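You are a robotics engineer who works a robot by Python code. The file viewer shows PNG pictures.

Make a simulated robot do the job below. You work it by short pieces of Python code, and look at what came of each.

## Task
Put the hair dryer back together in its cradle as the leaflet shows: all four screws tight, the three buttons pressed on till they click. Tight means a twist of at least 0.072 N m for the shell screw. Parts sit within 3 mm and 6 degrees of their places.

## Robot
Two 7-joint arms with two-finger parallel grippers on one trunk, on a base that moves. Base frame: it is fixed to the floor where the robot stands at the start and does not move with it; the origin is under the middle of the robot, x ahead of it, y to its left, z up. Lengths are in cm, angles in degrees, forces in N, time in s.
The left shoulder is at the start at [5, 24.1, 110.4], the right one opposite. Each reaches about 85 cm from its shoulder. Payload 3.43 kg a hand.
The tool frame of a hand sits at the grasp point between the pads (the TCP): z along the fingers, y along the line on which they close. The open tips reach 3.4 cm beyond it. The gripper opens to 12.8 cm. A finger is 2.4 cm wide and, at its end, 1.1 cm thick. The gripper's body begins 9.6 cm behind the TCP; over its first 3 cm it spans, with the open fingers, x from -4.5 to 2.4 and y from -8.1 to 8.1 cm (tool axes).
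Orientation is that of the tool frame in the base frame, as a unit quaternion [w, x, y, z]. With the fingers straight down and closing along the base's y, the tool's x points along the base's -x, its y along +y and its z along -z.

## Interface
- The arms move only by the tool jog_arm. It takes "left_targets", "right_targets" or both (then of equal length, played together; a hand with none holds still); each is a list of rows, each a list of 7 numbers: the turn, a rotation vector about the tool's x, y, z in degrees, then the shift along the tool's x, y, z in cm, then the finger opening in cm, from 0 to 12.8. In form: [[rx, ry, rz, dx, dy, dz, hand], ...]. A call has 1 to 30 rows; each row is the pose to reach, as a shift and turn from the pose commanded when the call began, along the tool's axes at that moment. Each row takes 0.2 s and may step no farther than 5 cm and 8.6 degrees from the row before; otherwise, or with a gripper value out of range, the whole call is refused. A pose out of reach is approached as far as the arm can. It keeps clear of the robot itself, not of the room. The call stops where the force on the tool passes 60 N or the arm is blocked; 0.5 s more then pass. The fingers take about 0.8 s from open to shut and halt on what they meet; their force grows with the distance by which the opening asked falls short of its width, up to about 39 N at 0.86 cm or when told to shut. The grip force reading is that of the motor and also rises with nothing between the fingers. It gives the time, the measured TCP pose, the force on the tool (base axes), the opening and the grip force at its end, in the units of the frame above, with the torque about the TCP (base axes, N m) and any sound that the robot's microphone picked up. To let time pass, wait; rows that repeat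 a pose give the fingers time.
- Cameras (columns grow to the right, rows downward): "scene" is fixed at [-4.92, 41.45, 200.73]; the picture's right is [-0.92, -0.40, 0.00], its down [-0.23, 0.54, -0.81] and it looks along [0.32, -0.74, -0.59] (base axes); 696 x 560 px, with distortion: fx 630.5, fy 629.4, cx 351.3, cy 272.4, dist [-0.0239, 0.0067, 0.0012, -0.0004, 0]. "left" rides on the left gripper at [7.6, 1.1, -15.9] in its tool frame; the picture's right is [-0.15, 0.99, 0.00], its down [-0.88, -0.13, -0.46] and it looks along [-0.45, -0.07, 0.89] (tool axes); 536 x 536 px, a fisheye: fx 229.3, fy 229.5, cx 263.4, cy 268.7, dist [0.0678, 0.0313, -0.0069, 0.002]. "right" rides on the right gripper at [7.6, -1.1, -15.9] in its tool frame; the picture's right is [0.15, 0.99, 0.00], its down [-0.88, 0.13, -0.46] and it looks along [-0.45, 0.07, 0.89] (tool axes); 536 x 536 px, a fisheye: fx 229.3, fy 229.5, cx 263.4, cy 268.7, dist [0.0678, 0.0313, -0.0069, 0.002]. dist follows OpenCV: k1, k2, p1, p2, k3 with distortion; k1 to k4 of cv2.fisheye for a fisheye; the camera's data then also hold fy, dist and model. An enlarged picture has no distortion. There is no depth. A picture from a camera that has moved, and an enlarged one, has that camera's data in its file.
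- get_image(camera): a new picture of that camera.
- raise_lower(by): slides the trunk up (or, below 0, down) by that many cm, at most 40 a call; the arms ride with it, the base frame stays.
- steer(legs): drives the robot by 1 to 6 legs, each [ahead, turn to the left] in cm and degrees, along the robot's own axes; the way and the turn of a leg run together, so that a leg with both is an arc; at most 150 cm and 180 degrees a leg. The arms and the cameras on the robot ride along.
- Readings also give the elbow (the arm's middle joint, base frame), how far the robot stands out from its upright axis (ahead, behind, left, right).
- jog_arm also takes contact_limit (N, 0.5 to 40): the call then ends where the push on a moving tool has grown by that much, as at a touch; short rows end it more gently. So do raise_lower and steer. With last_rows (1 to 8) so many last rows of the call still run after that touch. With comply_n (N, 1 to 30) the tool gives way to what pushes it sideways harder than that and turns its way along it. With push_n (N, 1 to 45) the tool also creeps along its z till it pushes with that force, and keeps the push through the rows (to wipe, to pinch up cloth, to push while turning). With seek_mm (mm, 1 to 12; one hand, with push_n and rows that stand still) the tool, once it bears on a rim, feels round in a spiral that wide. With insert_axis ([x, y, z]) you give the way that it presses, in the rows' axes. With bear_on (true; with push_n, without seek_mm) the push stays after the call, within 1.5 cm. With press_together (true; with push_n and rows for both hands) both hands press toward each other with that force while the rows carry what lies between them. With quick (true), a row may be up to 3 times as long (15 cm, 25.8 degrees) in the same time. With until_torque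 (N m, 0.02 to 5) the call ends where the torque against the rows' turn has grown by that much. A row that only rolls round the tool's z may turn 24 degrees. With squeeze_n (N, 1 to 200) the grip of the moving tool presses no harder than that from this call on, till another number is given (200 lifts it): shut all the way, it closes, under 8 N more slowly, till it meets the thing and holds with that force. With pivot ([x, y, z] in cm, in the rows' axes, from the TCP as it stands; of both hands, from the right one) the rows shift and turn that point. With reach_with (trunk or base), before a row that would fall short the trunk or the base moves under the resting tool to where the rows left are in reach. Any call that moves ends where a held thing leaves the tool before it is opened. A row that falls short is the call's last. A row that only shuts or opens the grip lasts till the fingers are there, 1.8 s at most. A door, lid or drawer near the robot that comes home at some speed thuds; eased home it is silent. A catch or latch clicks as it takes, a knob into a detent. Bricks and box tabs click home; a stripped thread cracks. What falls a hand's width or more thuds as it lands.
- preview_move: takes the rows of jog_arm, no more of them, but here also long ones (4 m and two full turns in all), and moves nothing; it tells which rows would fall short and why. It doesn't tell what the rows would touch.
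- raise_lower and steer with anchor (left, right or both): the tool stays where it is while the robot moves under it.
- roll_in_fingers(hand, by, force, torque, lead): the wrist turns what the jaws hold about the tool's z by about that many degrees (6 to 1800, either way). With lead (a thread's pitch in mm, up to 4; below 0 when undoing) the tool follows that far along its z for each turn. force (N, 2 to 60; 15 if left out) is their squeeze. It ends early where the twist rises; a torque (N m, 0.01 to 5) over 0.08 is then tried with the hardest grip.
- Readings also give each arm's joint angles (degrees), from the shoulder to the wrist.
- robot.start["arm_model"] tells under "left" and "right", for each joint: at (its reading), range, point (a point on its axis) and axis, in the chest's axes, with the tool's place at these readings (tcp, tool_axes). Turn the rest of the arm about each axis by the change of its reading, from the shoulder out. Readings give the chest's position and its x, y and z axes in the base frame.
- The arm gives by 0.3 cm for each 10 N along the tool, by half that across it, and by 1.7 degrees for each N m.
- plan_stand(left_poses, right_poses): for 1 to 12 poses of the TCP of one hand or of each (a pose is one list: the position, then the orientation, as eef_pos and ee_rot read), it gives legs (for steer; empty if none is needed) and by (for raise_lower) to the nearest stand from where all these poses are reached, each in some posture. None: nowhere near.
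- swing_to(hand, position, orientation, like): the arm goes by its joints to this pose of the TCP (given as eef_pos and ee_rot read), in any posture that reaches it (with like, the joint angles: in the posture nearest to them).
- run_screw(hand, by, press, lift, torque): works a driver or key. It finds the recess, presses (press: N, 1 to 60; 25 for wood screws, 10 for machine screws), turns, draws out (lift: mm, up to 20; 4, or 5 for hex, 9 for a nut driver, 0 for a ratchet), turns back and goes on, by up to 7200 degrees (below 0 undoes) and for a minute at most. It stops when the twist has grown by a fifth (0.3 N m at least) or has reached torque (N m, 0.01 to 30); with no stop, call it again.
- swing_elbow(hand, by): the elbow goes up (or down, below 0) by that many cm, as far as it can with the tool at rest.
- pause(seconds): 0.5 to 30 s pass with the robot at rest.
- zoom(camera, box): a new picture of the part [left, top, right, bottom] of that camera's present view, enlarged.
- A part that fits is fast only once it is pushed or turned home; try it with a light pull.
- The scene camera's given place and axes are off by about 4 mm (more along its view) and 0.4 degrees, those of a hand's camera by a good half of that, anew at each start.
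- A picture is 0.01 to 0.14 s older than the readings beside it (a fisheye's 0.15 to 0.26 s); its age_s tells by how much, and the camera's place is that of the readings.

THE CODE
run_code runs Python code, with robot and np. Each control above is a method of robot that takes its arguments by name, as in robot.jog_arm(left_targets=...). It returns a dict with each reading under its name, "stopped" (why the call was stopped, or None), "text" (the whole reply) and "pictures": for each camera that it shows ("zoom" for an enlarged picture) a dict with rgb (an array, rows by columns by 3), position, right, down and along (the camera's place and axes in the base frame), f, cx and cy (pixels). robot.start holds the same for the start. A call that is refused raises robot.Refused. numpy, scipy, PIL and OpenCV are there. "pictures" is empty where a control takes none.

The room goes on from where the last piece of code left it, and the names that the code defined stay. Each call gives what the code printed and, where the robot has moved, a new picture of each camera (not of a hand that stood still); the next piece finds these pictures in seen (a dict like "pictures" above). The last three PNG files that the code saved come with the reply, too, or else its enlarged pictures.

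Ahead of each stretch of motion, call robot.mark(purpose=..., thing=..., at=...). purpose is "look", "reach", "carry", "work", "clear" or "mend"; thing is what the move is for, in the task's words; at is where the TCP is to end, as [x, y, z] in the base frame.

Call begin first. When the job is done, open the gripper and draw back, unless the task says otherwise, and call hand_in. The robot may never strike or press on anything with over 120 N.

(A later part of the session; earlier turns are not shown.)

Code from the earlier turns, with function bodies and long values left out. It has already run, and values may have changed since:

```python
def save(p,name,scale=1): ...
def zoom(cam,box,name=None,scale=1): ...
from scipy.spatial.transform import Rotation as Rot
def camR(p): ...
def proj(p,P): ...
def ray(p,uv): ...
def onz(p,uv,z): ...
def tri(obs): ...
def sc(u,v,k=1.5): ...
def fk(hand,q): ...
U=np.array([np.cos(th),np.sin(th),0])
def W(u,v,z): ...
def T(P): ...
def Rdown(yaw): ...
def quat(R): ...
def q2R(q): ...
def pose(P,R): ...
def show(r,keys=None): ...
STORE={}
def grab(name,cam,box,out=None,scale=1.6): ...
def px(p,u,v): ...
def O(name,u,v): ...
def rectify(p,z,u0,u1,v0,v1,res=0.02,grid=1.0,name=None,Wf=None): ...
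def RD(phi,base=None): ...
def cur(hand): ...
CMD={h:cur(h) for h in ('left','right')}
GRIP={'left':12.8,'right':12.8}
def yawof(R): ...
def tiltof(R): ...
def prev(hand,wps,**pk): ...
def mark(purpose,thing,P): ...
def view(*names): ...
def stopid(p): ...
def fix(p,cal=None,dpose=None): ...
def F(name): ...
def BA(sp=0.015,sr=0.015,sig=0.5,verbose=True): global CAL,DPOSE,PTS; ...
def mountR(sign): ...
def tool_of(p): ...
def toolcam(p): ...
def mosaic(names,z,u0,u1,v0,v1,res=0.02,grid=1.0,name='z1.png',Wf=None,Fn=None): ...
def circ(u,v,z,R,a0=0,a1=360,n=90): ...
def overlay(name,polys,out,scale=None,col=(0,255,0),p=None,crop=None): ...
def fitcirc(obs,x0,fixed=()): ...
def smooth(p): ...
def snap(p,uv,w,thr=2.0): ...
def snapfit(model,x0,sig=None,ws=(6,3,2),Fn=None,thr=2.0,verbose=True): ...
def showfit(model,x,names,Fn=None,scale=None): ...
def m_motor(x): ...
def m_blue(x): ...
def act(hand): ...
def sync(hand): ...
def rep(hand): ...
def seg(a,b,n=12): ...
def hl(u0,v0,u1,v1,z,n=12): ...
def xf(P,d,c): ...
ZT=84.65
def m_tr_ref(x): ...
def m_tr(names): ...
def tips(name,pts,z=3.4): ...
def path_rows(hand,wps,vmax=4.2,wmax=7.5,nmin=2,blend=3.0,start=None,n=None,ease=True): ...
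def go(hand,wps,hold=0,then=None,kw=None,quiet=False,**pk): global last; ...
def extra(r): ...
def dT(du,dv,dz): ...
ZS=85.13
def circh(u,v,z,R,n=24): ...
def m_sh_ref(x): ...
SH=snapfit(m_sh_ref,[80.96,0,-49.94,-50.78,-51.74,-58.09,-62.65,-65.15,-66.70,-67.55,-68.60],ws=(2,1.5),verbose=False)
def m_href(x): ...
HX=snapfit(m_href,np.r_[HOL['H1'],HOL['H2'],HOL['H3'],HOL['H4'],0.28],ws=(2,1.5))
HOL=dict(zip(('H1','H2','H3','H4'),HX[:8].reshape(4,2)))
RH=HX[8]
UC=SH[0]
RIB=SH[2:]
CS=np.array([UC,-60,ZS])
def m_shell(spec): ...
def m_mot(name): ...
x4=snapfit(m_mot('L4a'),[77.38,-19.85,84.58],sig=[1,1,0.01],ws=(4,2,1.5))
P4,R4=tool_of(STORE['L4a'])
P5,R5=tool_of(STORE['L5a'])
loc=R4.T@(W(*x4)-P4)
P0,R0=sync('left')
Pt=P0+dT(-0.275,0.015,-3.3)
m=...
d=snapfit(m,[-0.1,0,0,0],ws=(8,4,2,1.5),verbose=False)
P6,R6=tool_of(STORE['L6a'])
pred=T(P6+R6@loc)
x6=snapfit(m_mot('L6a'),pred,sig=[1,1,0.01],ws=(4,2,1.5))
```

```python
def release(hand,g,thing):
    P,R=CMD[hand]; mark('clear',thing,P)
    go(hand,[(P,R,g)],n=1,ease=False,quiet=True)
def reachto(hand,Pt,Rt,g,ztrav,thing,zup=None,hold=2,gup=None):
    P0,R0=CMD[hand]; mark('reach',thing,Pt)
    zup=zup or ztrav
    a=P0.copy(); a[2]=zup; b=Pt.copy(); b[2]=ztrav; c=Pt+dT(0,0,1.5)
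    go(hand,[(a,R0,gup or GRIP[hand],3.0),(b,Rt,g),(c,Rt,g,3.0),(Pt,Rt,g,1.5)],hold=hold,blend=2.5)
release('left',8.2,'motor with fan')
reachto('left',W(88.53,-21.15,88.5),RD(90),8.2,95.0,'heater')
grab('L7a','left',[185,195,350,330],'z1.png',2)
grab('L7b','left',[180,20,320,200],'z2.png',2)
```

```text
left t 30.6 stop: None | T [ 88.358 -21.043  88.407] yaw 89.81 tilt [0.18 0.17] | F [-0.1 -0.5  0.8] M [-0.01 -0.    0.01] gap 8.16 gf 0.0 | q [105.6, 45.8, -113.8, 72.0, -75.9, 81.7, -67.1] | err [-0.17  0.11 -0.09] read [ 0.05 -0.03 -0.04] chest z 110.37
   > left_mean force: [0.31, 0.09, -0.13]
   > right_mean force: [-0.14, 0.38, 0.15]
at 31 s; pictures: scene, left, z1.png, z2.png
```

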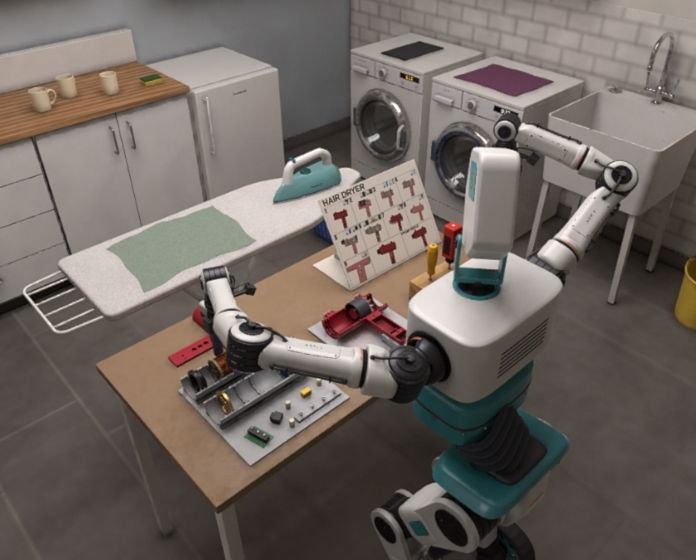

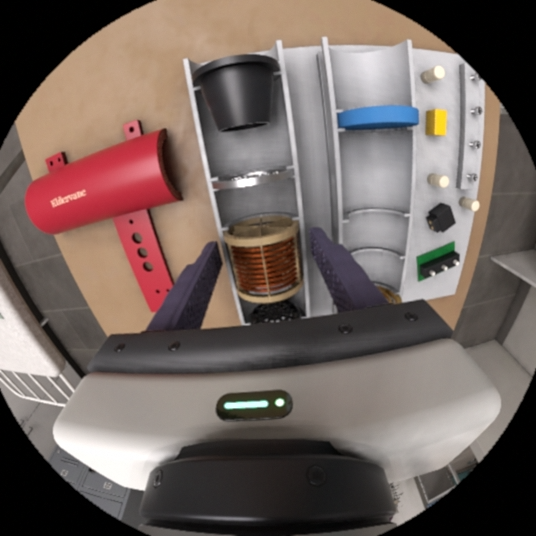

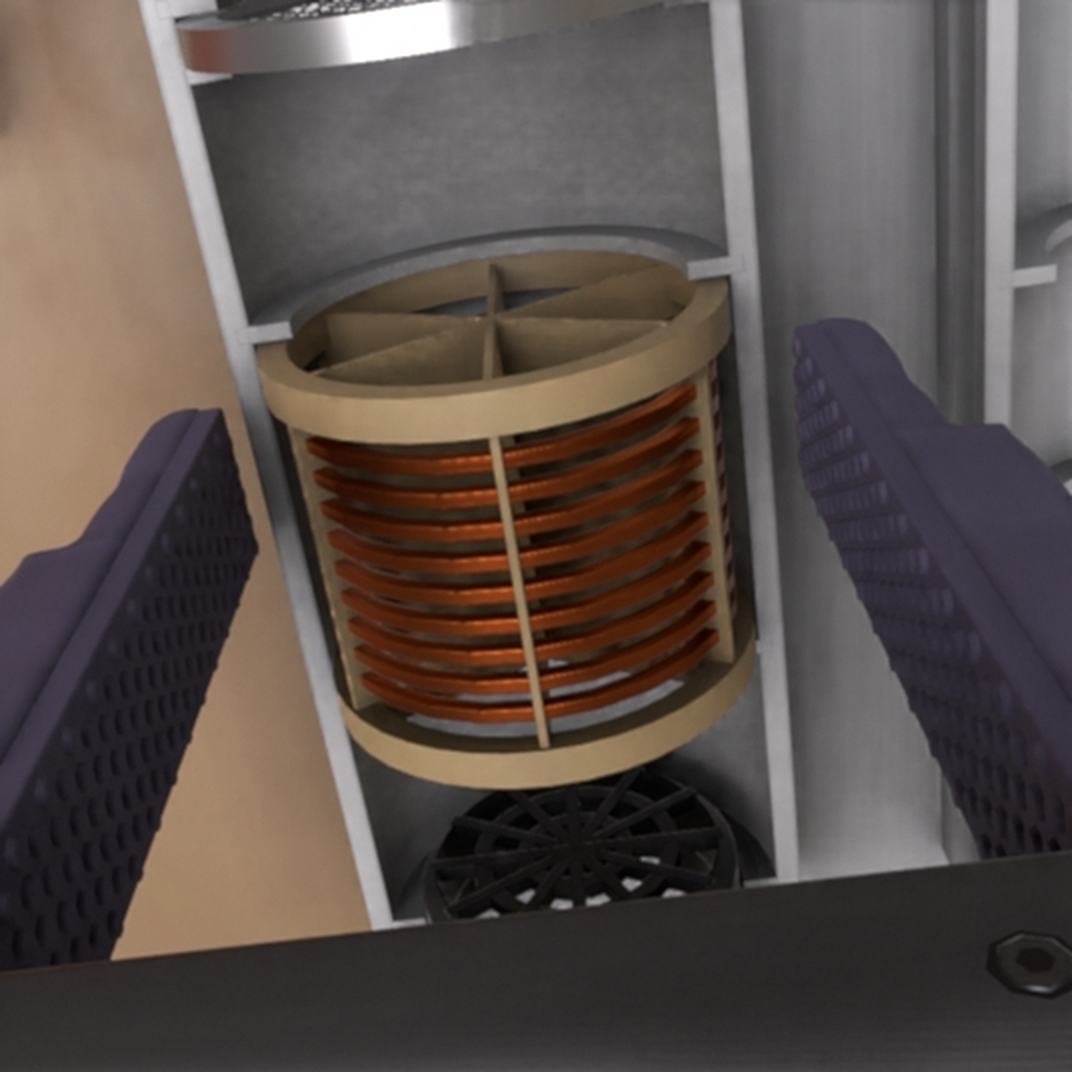

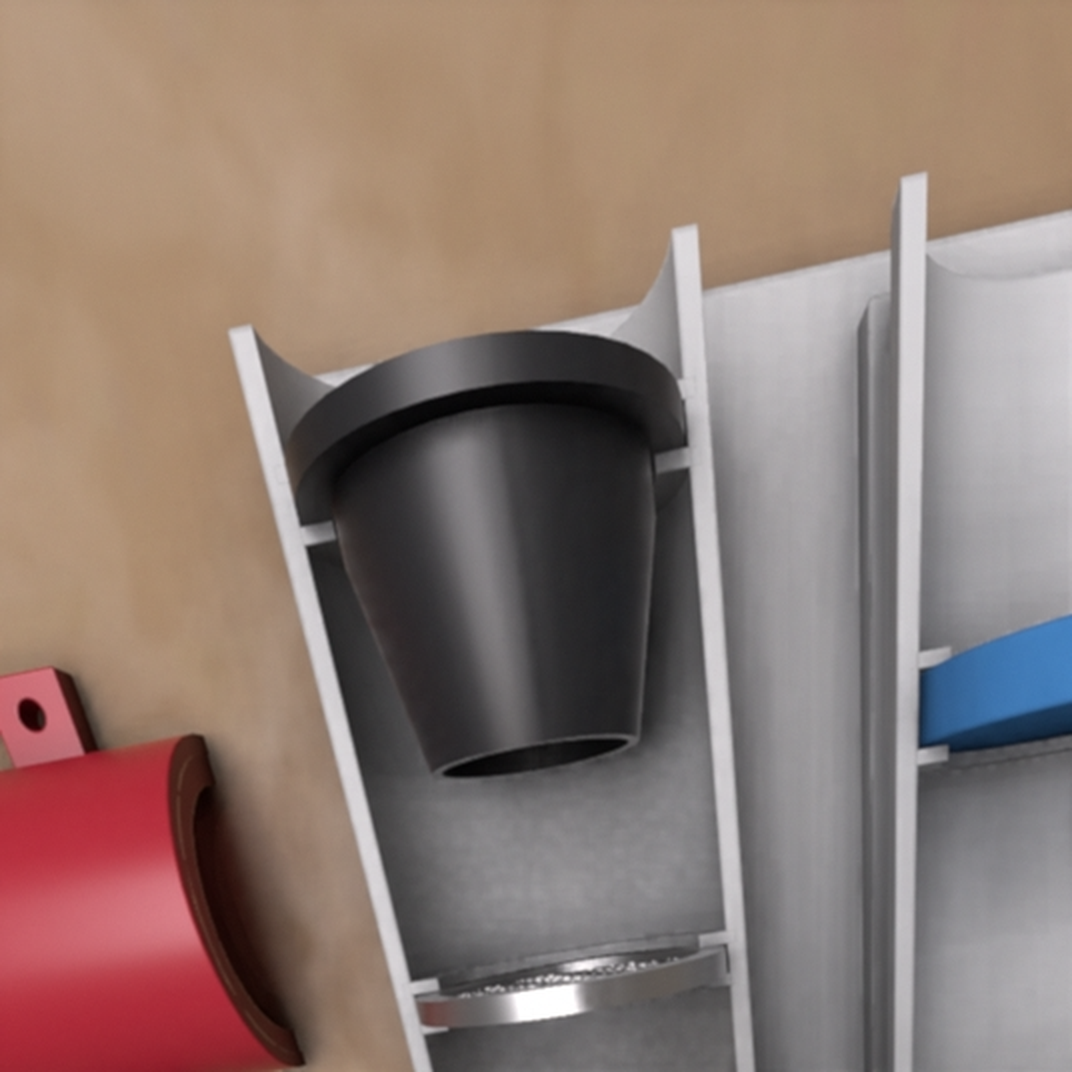

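```python
grab('L7top','left',[15,115,190,320],None,2)
grab('L7sm','left',[400,55,495,215],None,2)
grab('L7pcb','left',[400,195,490,290],None,2)
def fit_trough(rims,ribs,u0,showit=True,ws=(7,3,2)):
    """rims: [(pic,v0,v1,(radii))]; ribs: [(pic,v,edges)]"""
    def m(x):
        uc,z,yaw=x[:3]; L=[]
        for n,va,vb,rs in rims:
            for s in (-1,1):
                for rr in rs: L.append((n,hl(uc+s*rr,va,uc+s*rr,vb,z,20)))
        for (n,v,ed),r in zip(ribs,x[3:]):
            for s in (-1,1):
                for t in ed: L.append((n,hl(uc+s*3.05,r+t*0.131,uc+s*3.4,r+t*0.131,z,6)))
        return [(n,xf(P,(0,0,0,yaw),np.array([uc,ribs[0][1],z]))) for n,P in L]
    x=snapfit(m,[u0,ZT,0]+[r[1] for r in ribs],ws=ws)
    if showit: showfit(m,x,sorted({r[0] for r in rims}))
    return x
x=fit_trough([('L7a',-26,-23.2,(3.509,3.901)),('L7a',-15.8,-13,(3.509,3.901)),('L7b',-34.5,-28,(3.509,3.901))],[('L7a',-22.8,(-1,1)),('L7b',-35.0,(-1,1)),('L7b',-27.3,(-1,1))],88.42)
```

```text
fit [ 88.353  84.778  -0.142 -22.696 -35.137 -27.484] | per edge (n,mean,sd): 20/-0.2/0.0 20/0.3/0.1 20/0.3/0.0 20/-0.2/0.0 20/-0.3/0.1 20/0.2/0.0 20/0.3/0.1 20/-0.3/0.0 20/-0.3/0.1 20/0.1/0.1 20/0.2/0.1 20/-0.2/0.0 6/0.1/0.0 5/-0.4/0.5 6/0.1/0.0 3/-0.3/0.5 6/-0.2/0.2 6/0.1/0.0 6/-0.1/0.1 6/-0.1/0.1 6/-0.4/0.0 6/0.5/0.2 6/0.0/0.0 6/-0.1/0.0
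at 31 s; pictures: z1.png, z2.png
```

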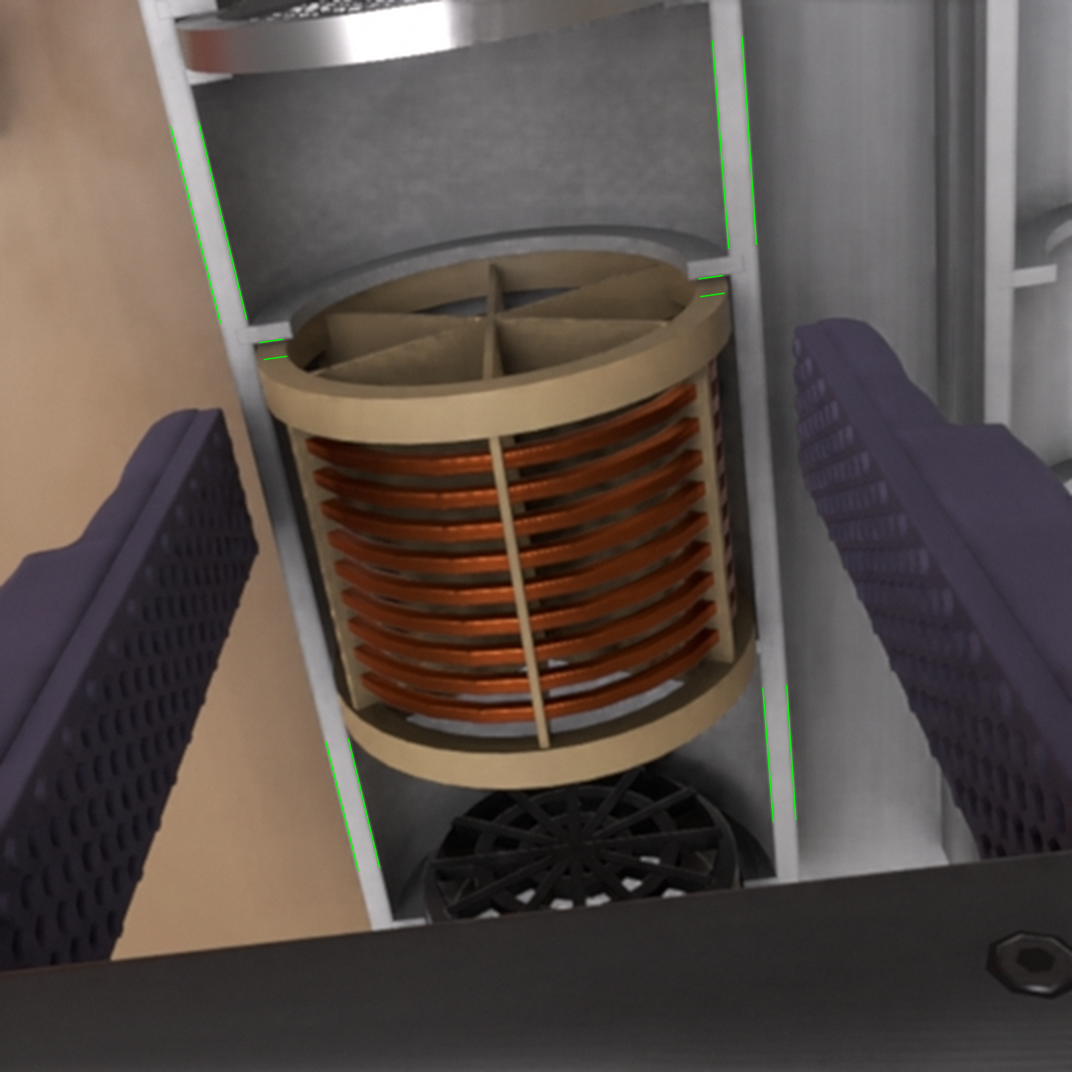

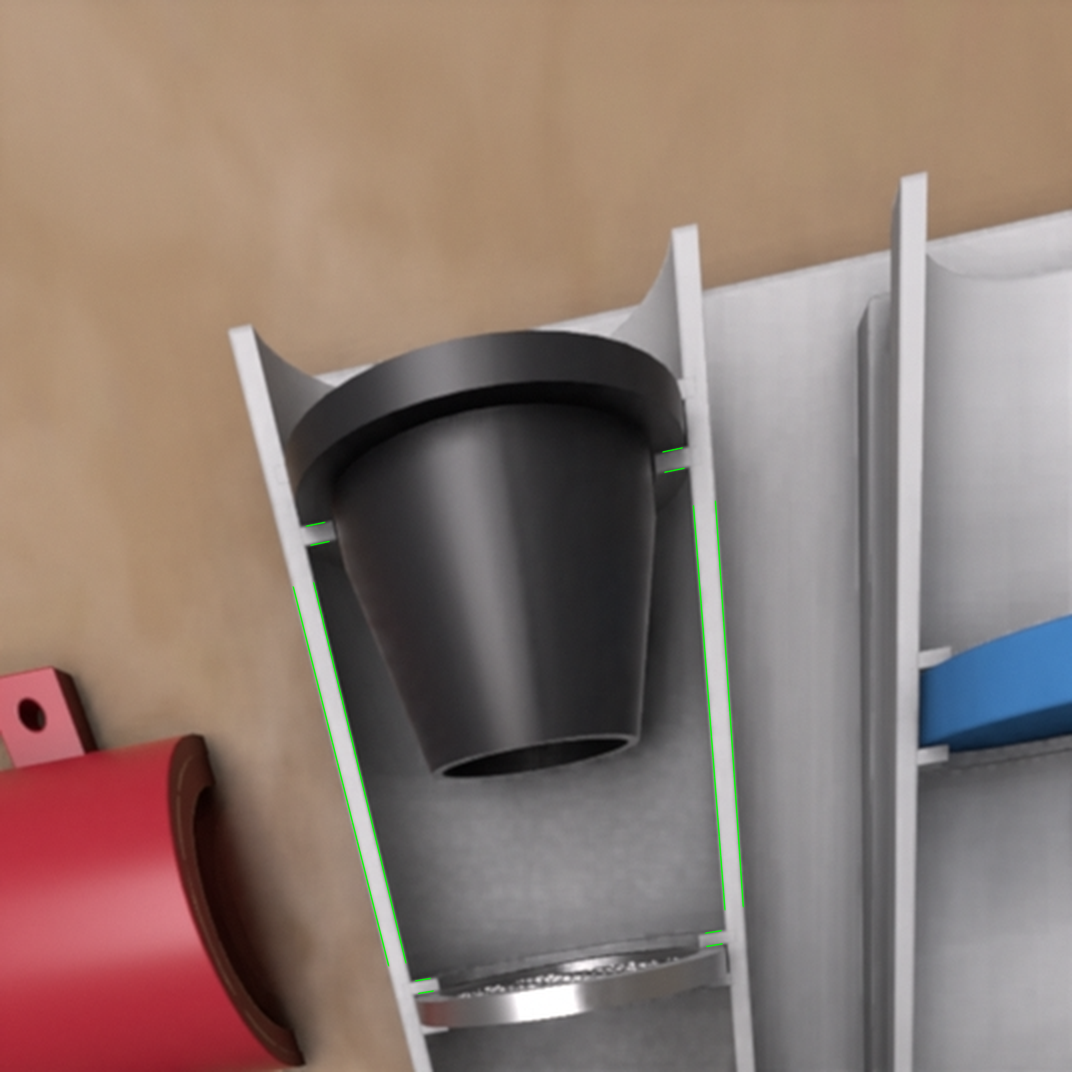

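```python
def nudge_close(hand,du,dv,dz,thing,sq=20,dyaw=0):
    P,R=sync(hand); P=P+dT(du,dv,dz); R=Rot.from_euler('z',dyaw,degrees=True).as_matrix()@R
    mark('reach',thing,P)
    go(hand,[(P,R,GRIP[hand])],hold=0,then=0,kw=dict(squeeze_n=sq))
nudge_close('left',0.11,-0.33,-0.12,'heater')
grab('L8a','left',[185,195,350,330],'z1.png',2)
grab('L8b','left',[180,20,320,200],None,2)
x=fit_trough([('L8a',-26,-23.2,(3.509,3.901)),('L8a',-15.8,-13,(3.509,)),('L8b',-34.5,-28,(3.509,3.901))],[('L8a',-22.96,(-1,1)),('L8b',-35.13,(-1,1)),('L8b',-27.48,(-1,1))],88.35,ws=(4,2))
```

```text
left t 32.5 stop: None | T [ 88.654 -21.591  88.346] yaw 89.85 tilt [0.07 0.03] | F [-2.1 -0.2  0.5] M [-0.02  0.07 -0.01] gap 6.63 gf 18.3 | q [105.4, 45.2, -113.6, 71.8, -75.8, 81.7, -66.7] | err [ 0.19 -0.22  0.06] read [-0.07  0.11 -0.19] chest z 110.37
fit [ 88.505  84.757  -0.13  -23.06  -34.994 -27.587] | per edge (n,mean,sd): 20/-0.2/0.1 20/0.4/0.1 20/0.2/0.0 20/-0.3/0.1 20/-0.4/0.1 20/0.3/0.1 20/-0.1/0.0 20/0.2/0.1 20/0.1/0.1 20/-0.3/0.1 6/-0.0/0.0 6/0.2/0.1 6/0.1/0.0 6/0.0/0.0 6/-0.0/0.0 3/-0.2/0.1 6/-0.0/0.1 3/-0.1/1.7 6/-0.4/0.0 6/0.3/0.1 6/-0.0/0.0 6/-0.1/0.0
at 33 s; pictures: scene, left, z1.png, z2.png
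```

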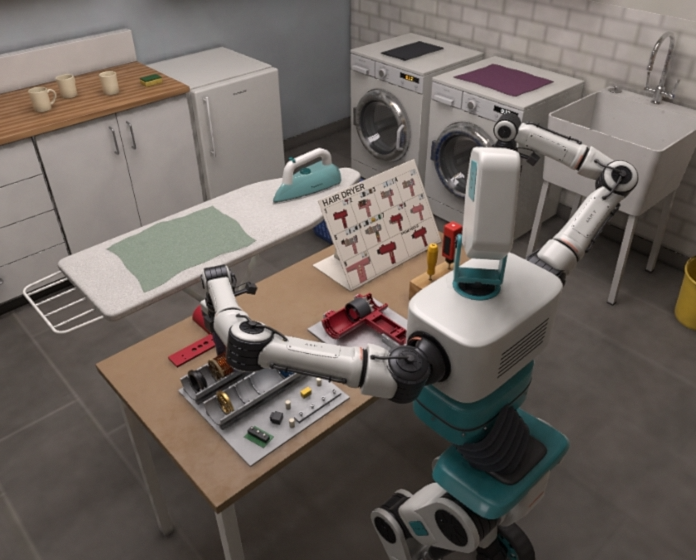

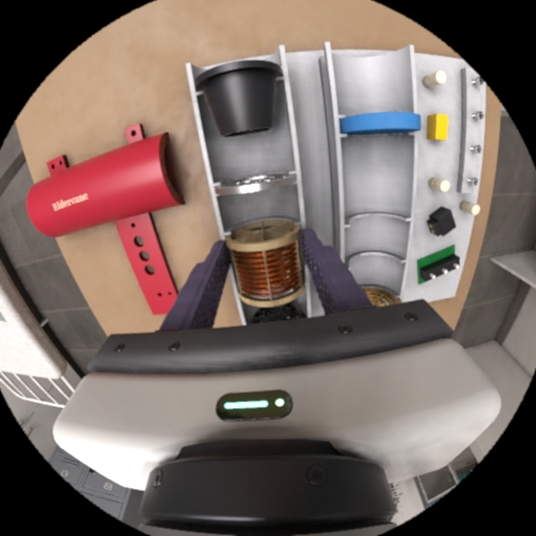

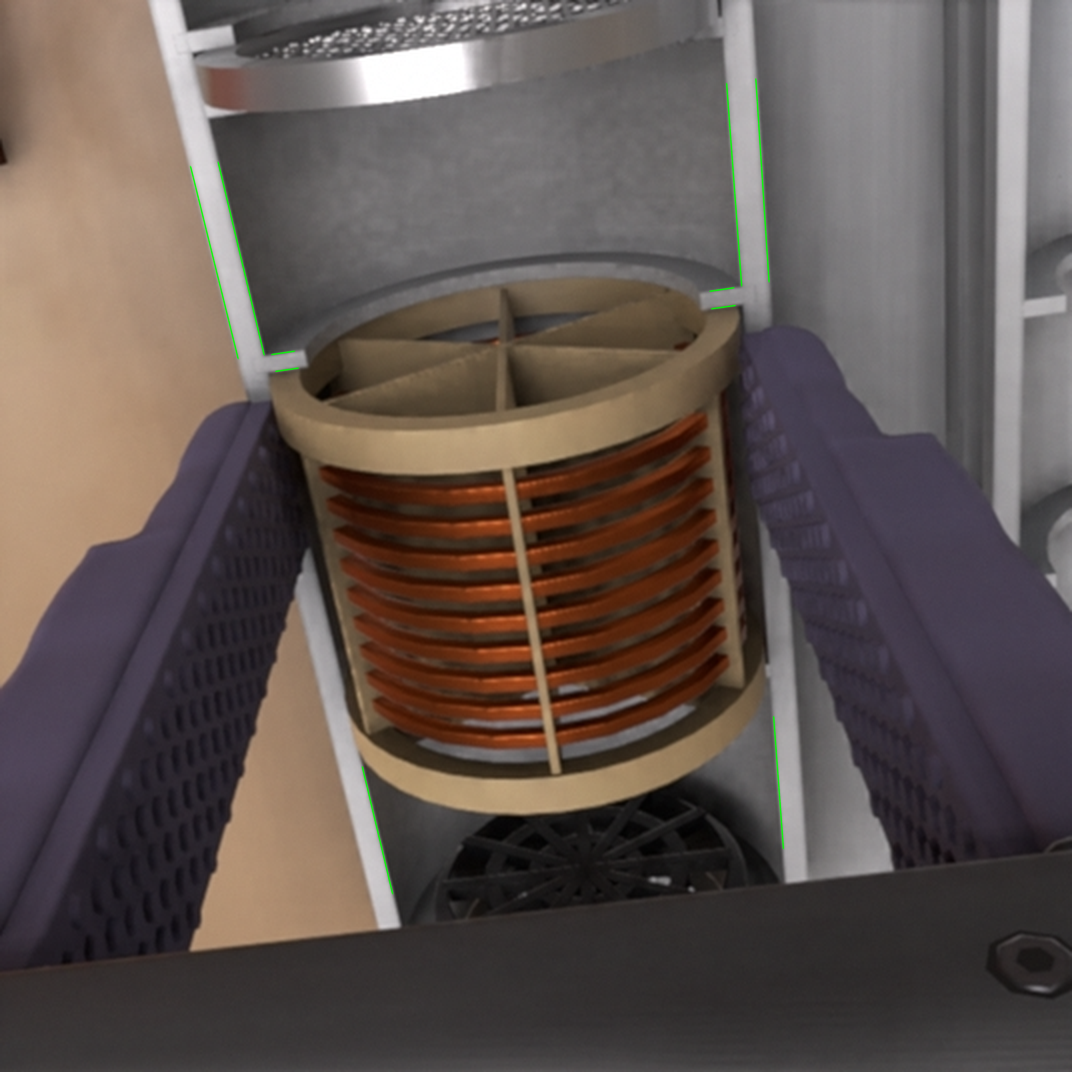

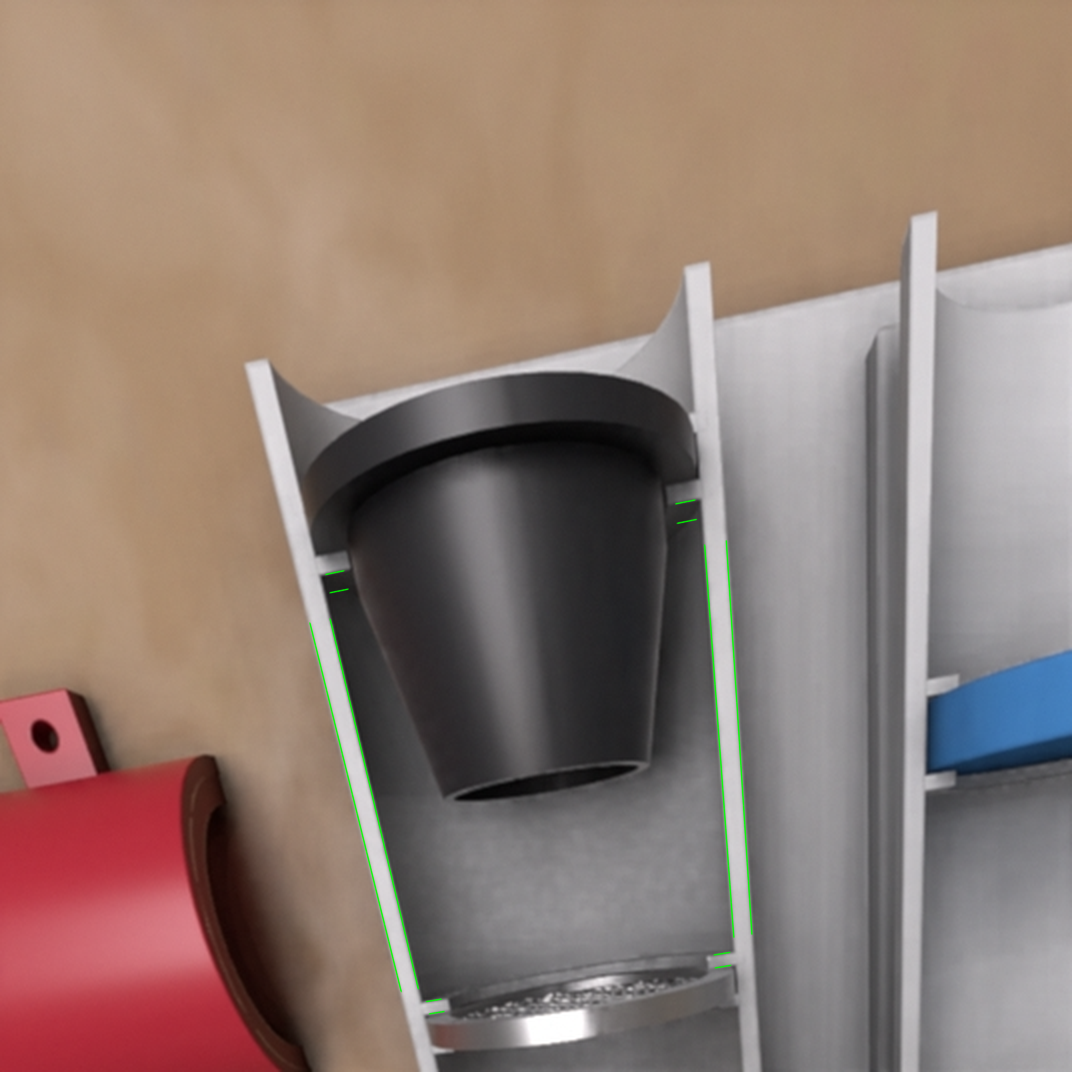

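```python
def cyl(name,arcs):
    """arcs: (dv,R,a0,a1); params u,v,z,pitch,yaw"""
    def m(x):
        u,v,z,pt,yw=x; L=[]
        Rm=Rot.from_euler('z',yw,degrees=True).as_matrix()@Rot.from_rotvec(U*np.radians(pt)).as_matrix(); c=W(u,v,z)
        for dv,R,a0,a1 in arcs: L.append((name,(circ(0,dv,0,R,a0,a1,40))@Rm.T+c))
        return L
    return m
HARC=[(-3.0,3.45,30,150),(-2.3,3.45,30,150),(2.3,3.45,35,145),(3.0,3.45,30,150)]
def m_h(x): return cyl('L8a',[(-3.0,3.45,30,150),(x[2],3.45,30,150),(x[3],3.45,35,145),(x[4],3.45,30,150)])([x[0],x[1],84.69,0,-0.13])
xh=snapfit(m_h,[88.5,-19.88,-2.3,2.3,3.0],ws=(5,3,2))
P0,R0=sync('left')
mark('carry','heater',W(81.0,-56.5,88.7))
go('left',[(P0+dT(0,0,3.0),R0,0,1.5)],hold=1)
grab('L9a','left',[185,195,350,330],'z1.png',2)
```

```text
fit [ 88.533 -19.906  -2.383   2.392   3.025] | per edge (n,mean,sd): 36/0.0/0.1 39/-0.0/0.2 40/0.0/0.1 40/0.0/0.3
left t 33.6 stop: None | T [ 88.571 -21.565  91.283] yaw 89.88 tilt [0.07 0.01] | F [ 0.8  0.9 -0.7] M [-0.01  0.03  0.  ] gap 6.63 gf 17.9 | q [107.9, 45.0, -112.5, 70.9, -75.1, 85.3, -67.1] | err [-0.08  0.03 -0.06] read [ 0.02  0.1  -0.09] chest z 110.37
at 34 s; pictures: scene, left, z1.png
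```

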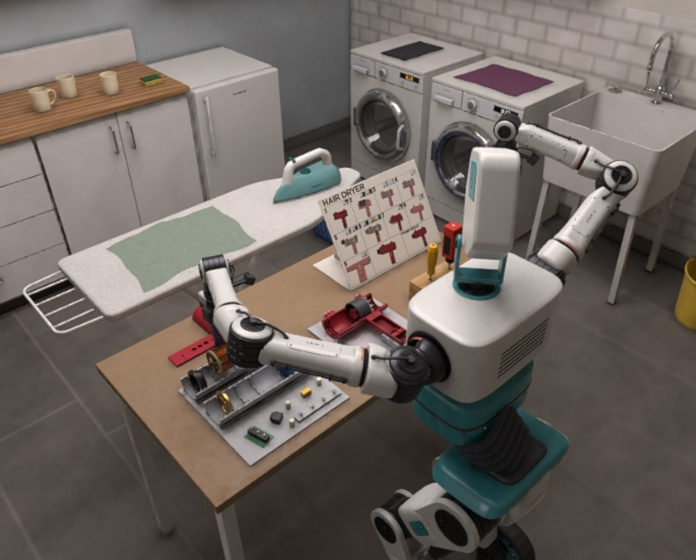

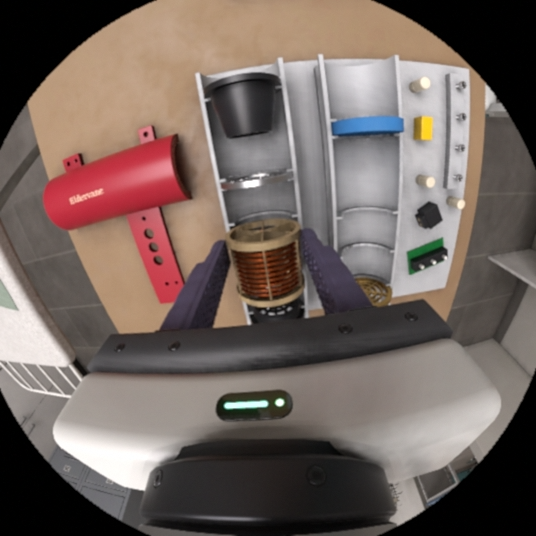

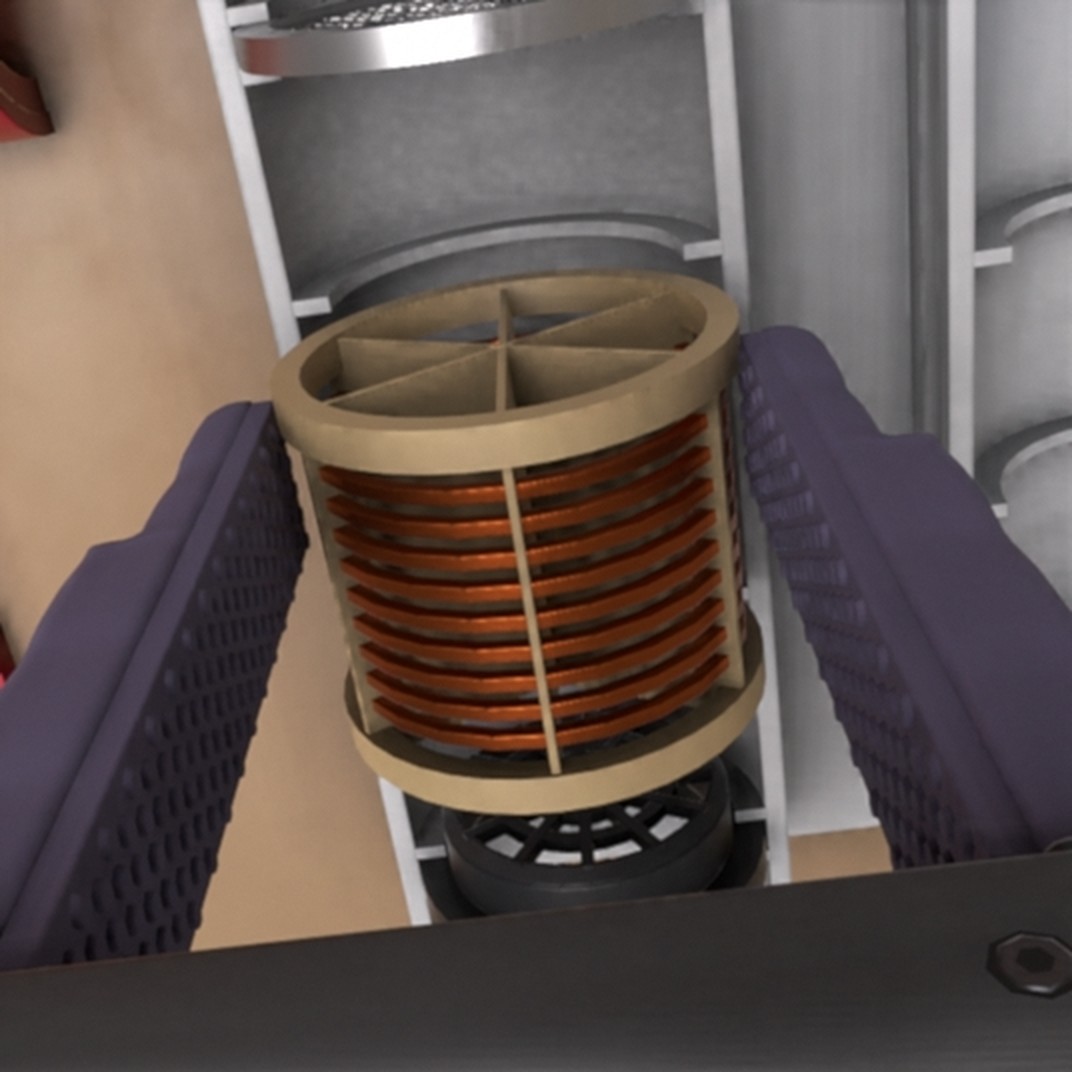

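```python
def carryto(hand,Pt,Rt,ztrav,thing,lift=None,final=None,hold=2):
    P0,R0=CMD[hand]; mark('carry',thing,Pt if final is None else final)
    wps=[]
    if lift: wps.append((P0+dT(0,0,lift),R0,0,1.8))
    a=P0.copy(); a[2]=ztrav; b=Pt.copy(); b[2]=ztrav
    wps+=[(a,R0,0),(b,Rt,0),(Pt+dT(0,0,2.0),Rt,0,3.0),(Pt,Rt,0,1.5)]
    go(hand,wps,hold=hold,blend=2.5)
CMD['left']=(W(88.57,-21.52,91.3),CMD['left'][1])
carryto('left',W(81.02,-56.48,91.4),CMD['left'][1],97.3,'heater')
grab('L10a','left',[185,175,350,330],'z1.png',2)
grab('L10b','left',[280,110,450,260],'z2.png',2)
grab('L10c','left',[185,90,330,210],'z3.png',2)
```

```text
left t 37.1 stop: None | T [ 80.998 -56.561  91.337] yaw 89.91 tilt [0.11 0.03] | F [ 0.5  0.2 -0.2] M [-0.01 -0.02 -0.01] gap 6.63 gf 18.7 | q [108.7, 7.4, -107.9, 78.6, -68.6, 79.4, -23.7] | err [-0.02 -0.08 -0.06] read [0.06 0.02 0.05] chest z 110.46
   > left_mean force: [0.34, 0.25, -0.61]
   > right_mean force: [-0.54, -0.2, 0.21]
at 37 s; pictures: scene, left, z1.png, z2.png, z3.png
```

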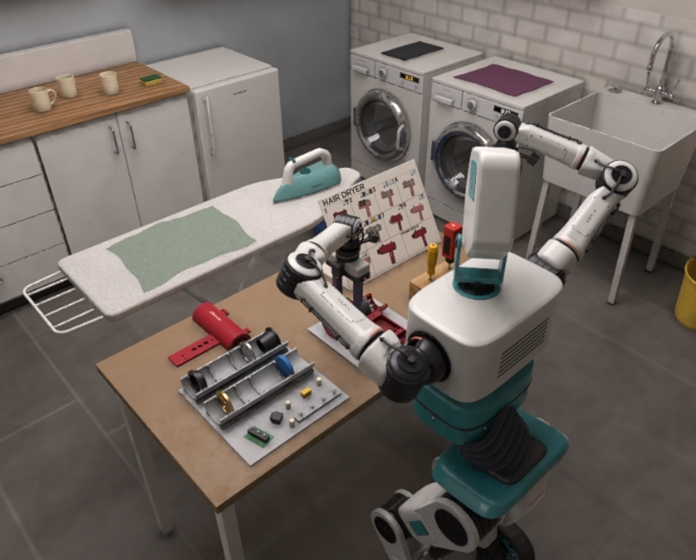

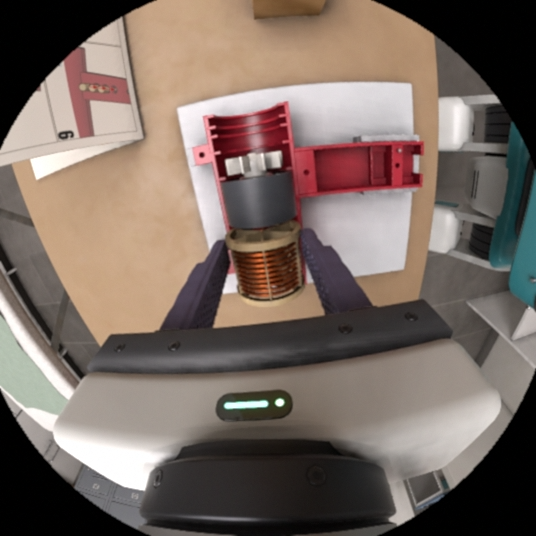

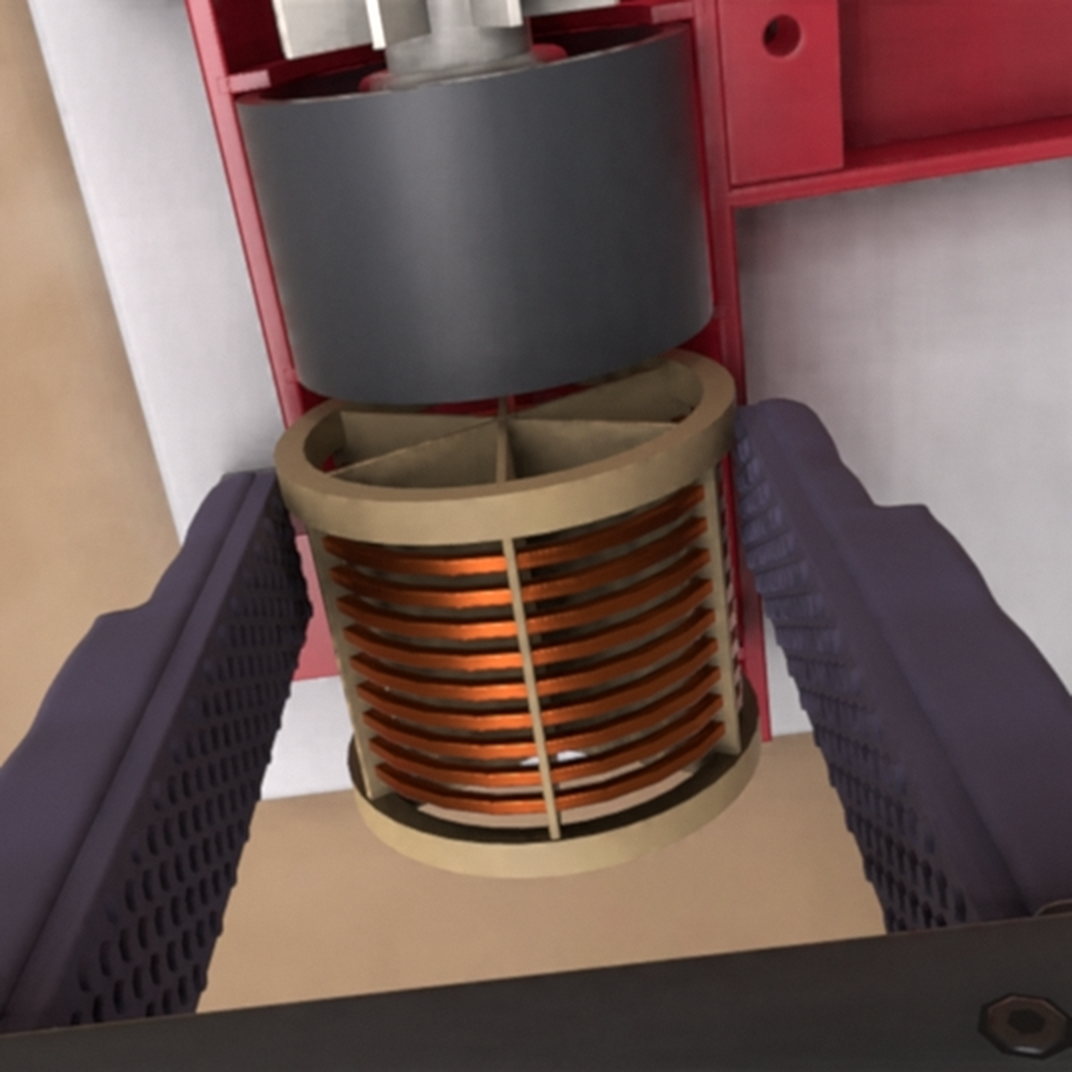

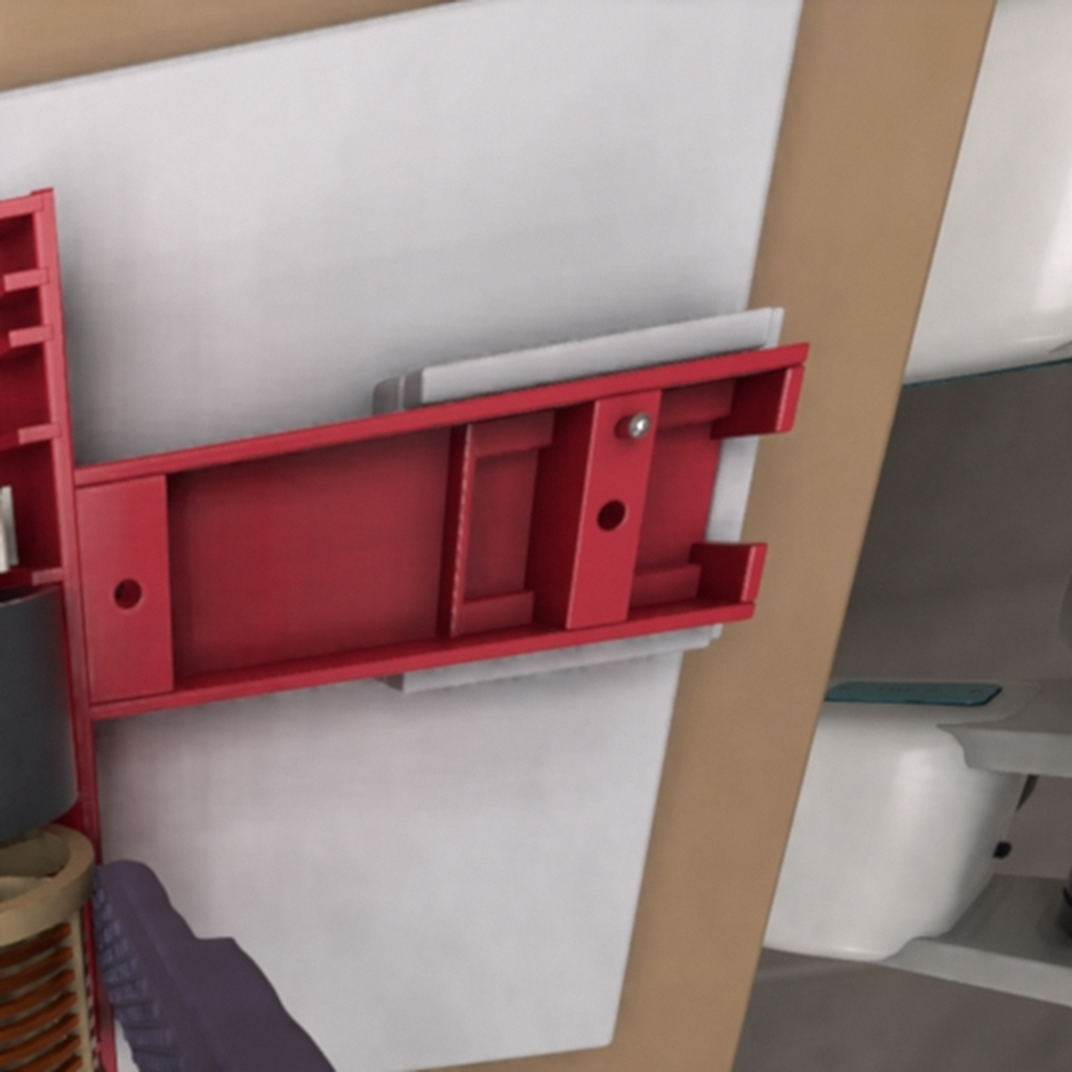

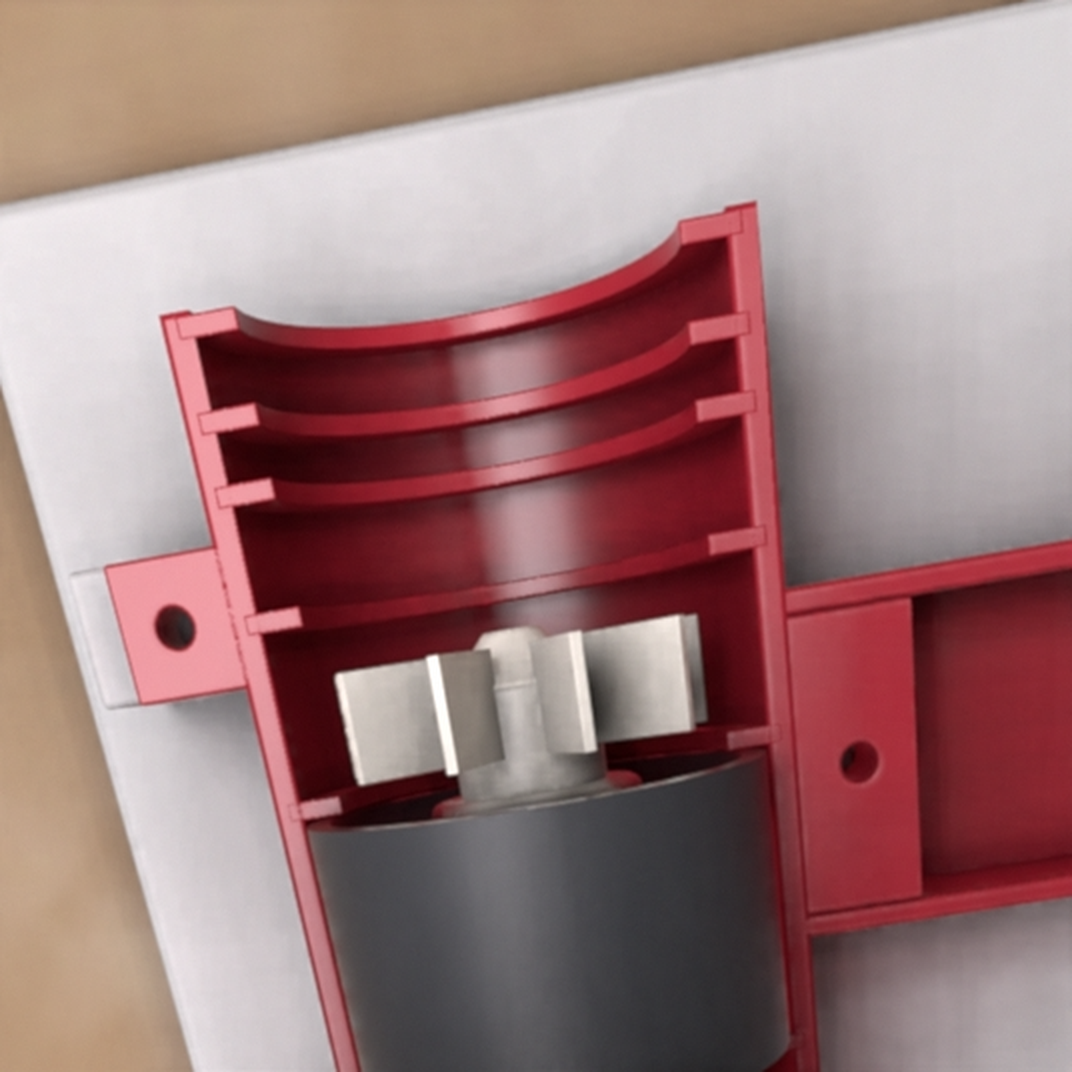

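```python
def fit_shell(spec,d0=(0,0,0,0)):
    hs={n:[i for i in it if isinstance(i,str)] for n,it in spec.items()}
    d=snapfit(m_shell(hs),d0,sig=[.3,.3,.3,.3],ws=(9,5,3),verbose=False)
    m=m_shell(spec); d=snapfit(m,d,ws=(2,1.5),verbose=False); print('shell offset',d); return d,m
d,m=fit_shell({'L10b':['H1','H2'],'L10c':['H3','H2']+[('r',i,s) for i in (4,5,6,7) for s in (-1,1)]})
showfit(m,d,['L10c'])
P8,R8=tool_of(STORE['L8a']); loc=R8.T@(W(88.533,-19.906,84.69)-P8)
P,R=tool_of(STORE['L10a']); pred=T(P+R@loc); print(pred)
mh=cyl('L10a',[(-3.0,3.45,30,150),(-2.383,3.45,30,150),(2.392,3.45,35,145),(3.025,3.45,30,150)])
xh=snapfit(mh,np.r_[pred,0,0],sig=[1,1,0.02,2,2],ws=(3,2))
GRV=(RIB[1:]+RIB[:-1])/2; print(GRV)
tgt=T(xf(W(UC,GRV[2],ZS-0.06)[None],d,CS))[0]; print('need',tgt-xh[:3]-np.array([0,0.012,0]),'yaw',d[3]-xh[4])
```

```text
shell offset [-0.149 -0.117 -0.07  -0.01 ]
[ 80.878 -54.876  87.681]
fit [ 80.881 -54.896  87.687  -0.249  -0.115] | per edge (n,mean,sd): 36/0.0/0.1 38/0.0/0.2 40/-0.1/0.1 39/0.1/0.1
[-50.348 -51.25  -54.905 -60.361 -63.891 -65.921 -67.123 -68.075]
need [-0.097 -0.138 -2.687] yaw 0.10468330771904504
at 37 s; pictures: z1.png
```

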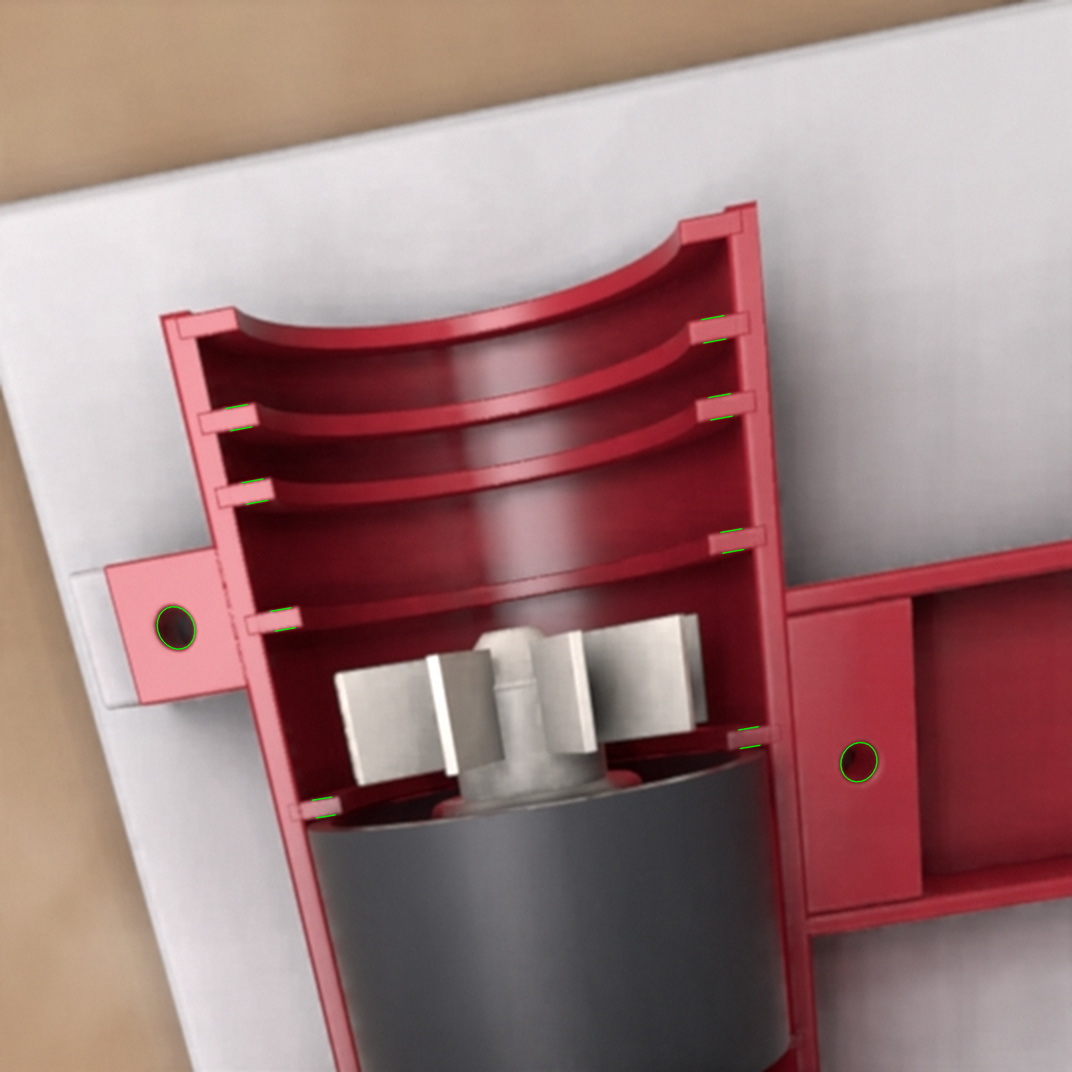

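```python
def insert(hand,need,thing,cl=4,dyaw=0,over=0.12,first=0.4):
    P0,R0=sync(hand); R=Rot.from_euler('z',dyaw,degrees=True).as_matrix()@R0
    Pt=P0+dT(need[0],need[1],need[2]-over); mark('carry',thing,Pt)
    go(hand,[(P0+dT(need[0],need[1],-first),R,0,0.25),(Pt,R,0,0.45)],hold=1,blend=0.5,kw=dict(contact_limit=cl))
    print('went',T(act(hand)[0]-P0),'of',np.array(need))
insert('left',[-0.097,-0.13,-2.69],'heater',dyaw=0.1)
grab('L11a','left',[185,175,350,330],'z1.png',2)
grab('L11b','left',[280,110,460,260],None,2)
grab('L11c','left',[175,80,330,210],None,2)
d,m=fit_shell({'L11b':['H1','H2'],'L11c':['H3','H2']+[('r',i,s) for i in (4,5,6,7) for s in (-1,1)]})
P,R=tool_of(STORE['L11a']); pred=T(P+R@loc)
mh=cyl('L11a',[(-3.0,3.45,30,150),(-2.383,3.45,30,150),(2.392,3.45,35,145),(3.025,3.45,30,150)])
xh=snapfit(mh,np.r_[pred,0,0],sig=[1,1,0.02,2,2],ws=(3,2))
tgt=T(xf(W(UC,GRV[2],ZS-0.06)[None],d,CS))[0]; print('need',tgt-xh[:3],'yaw',d[3]-xh[4])
```

```text
left t 39.5 stop: None | T [ 80.938 -56.611  88.771] yaw 89.94 tilt [ 0.33 -0.04] | F [ 1.6 -0.1  2.3] M [ 0.01 -0.06 -0.03] gap 6.63 gf 18.7 | q [106.2, 7.0, -109.3, 79.3, -70.8, 76.7, -22.7] | err [0.04 0.08 0.24] read [ 0.01 -0.05 -0.12] chest z 110.47
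went [-0.06  -0.05  -2.565] of [-0.097 -0.13  -2.69 ]
shell offset [-0.113  0.009  0.096 -0.064]
fit [ 80.837 -54.953  85.126  -0.233  -0.08 ] | per edge (n,mean,sd): 40/0.1/0.1 38/-0.2/0.1 40/-0.0/0.1 37/0.1/0.1
need [-0.012  0.057  0.04 ] yaw 0.015911913959683874
at 40 s; pictures: scene, left, z1.png
```

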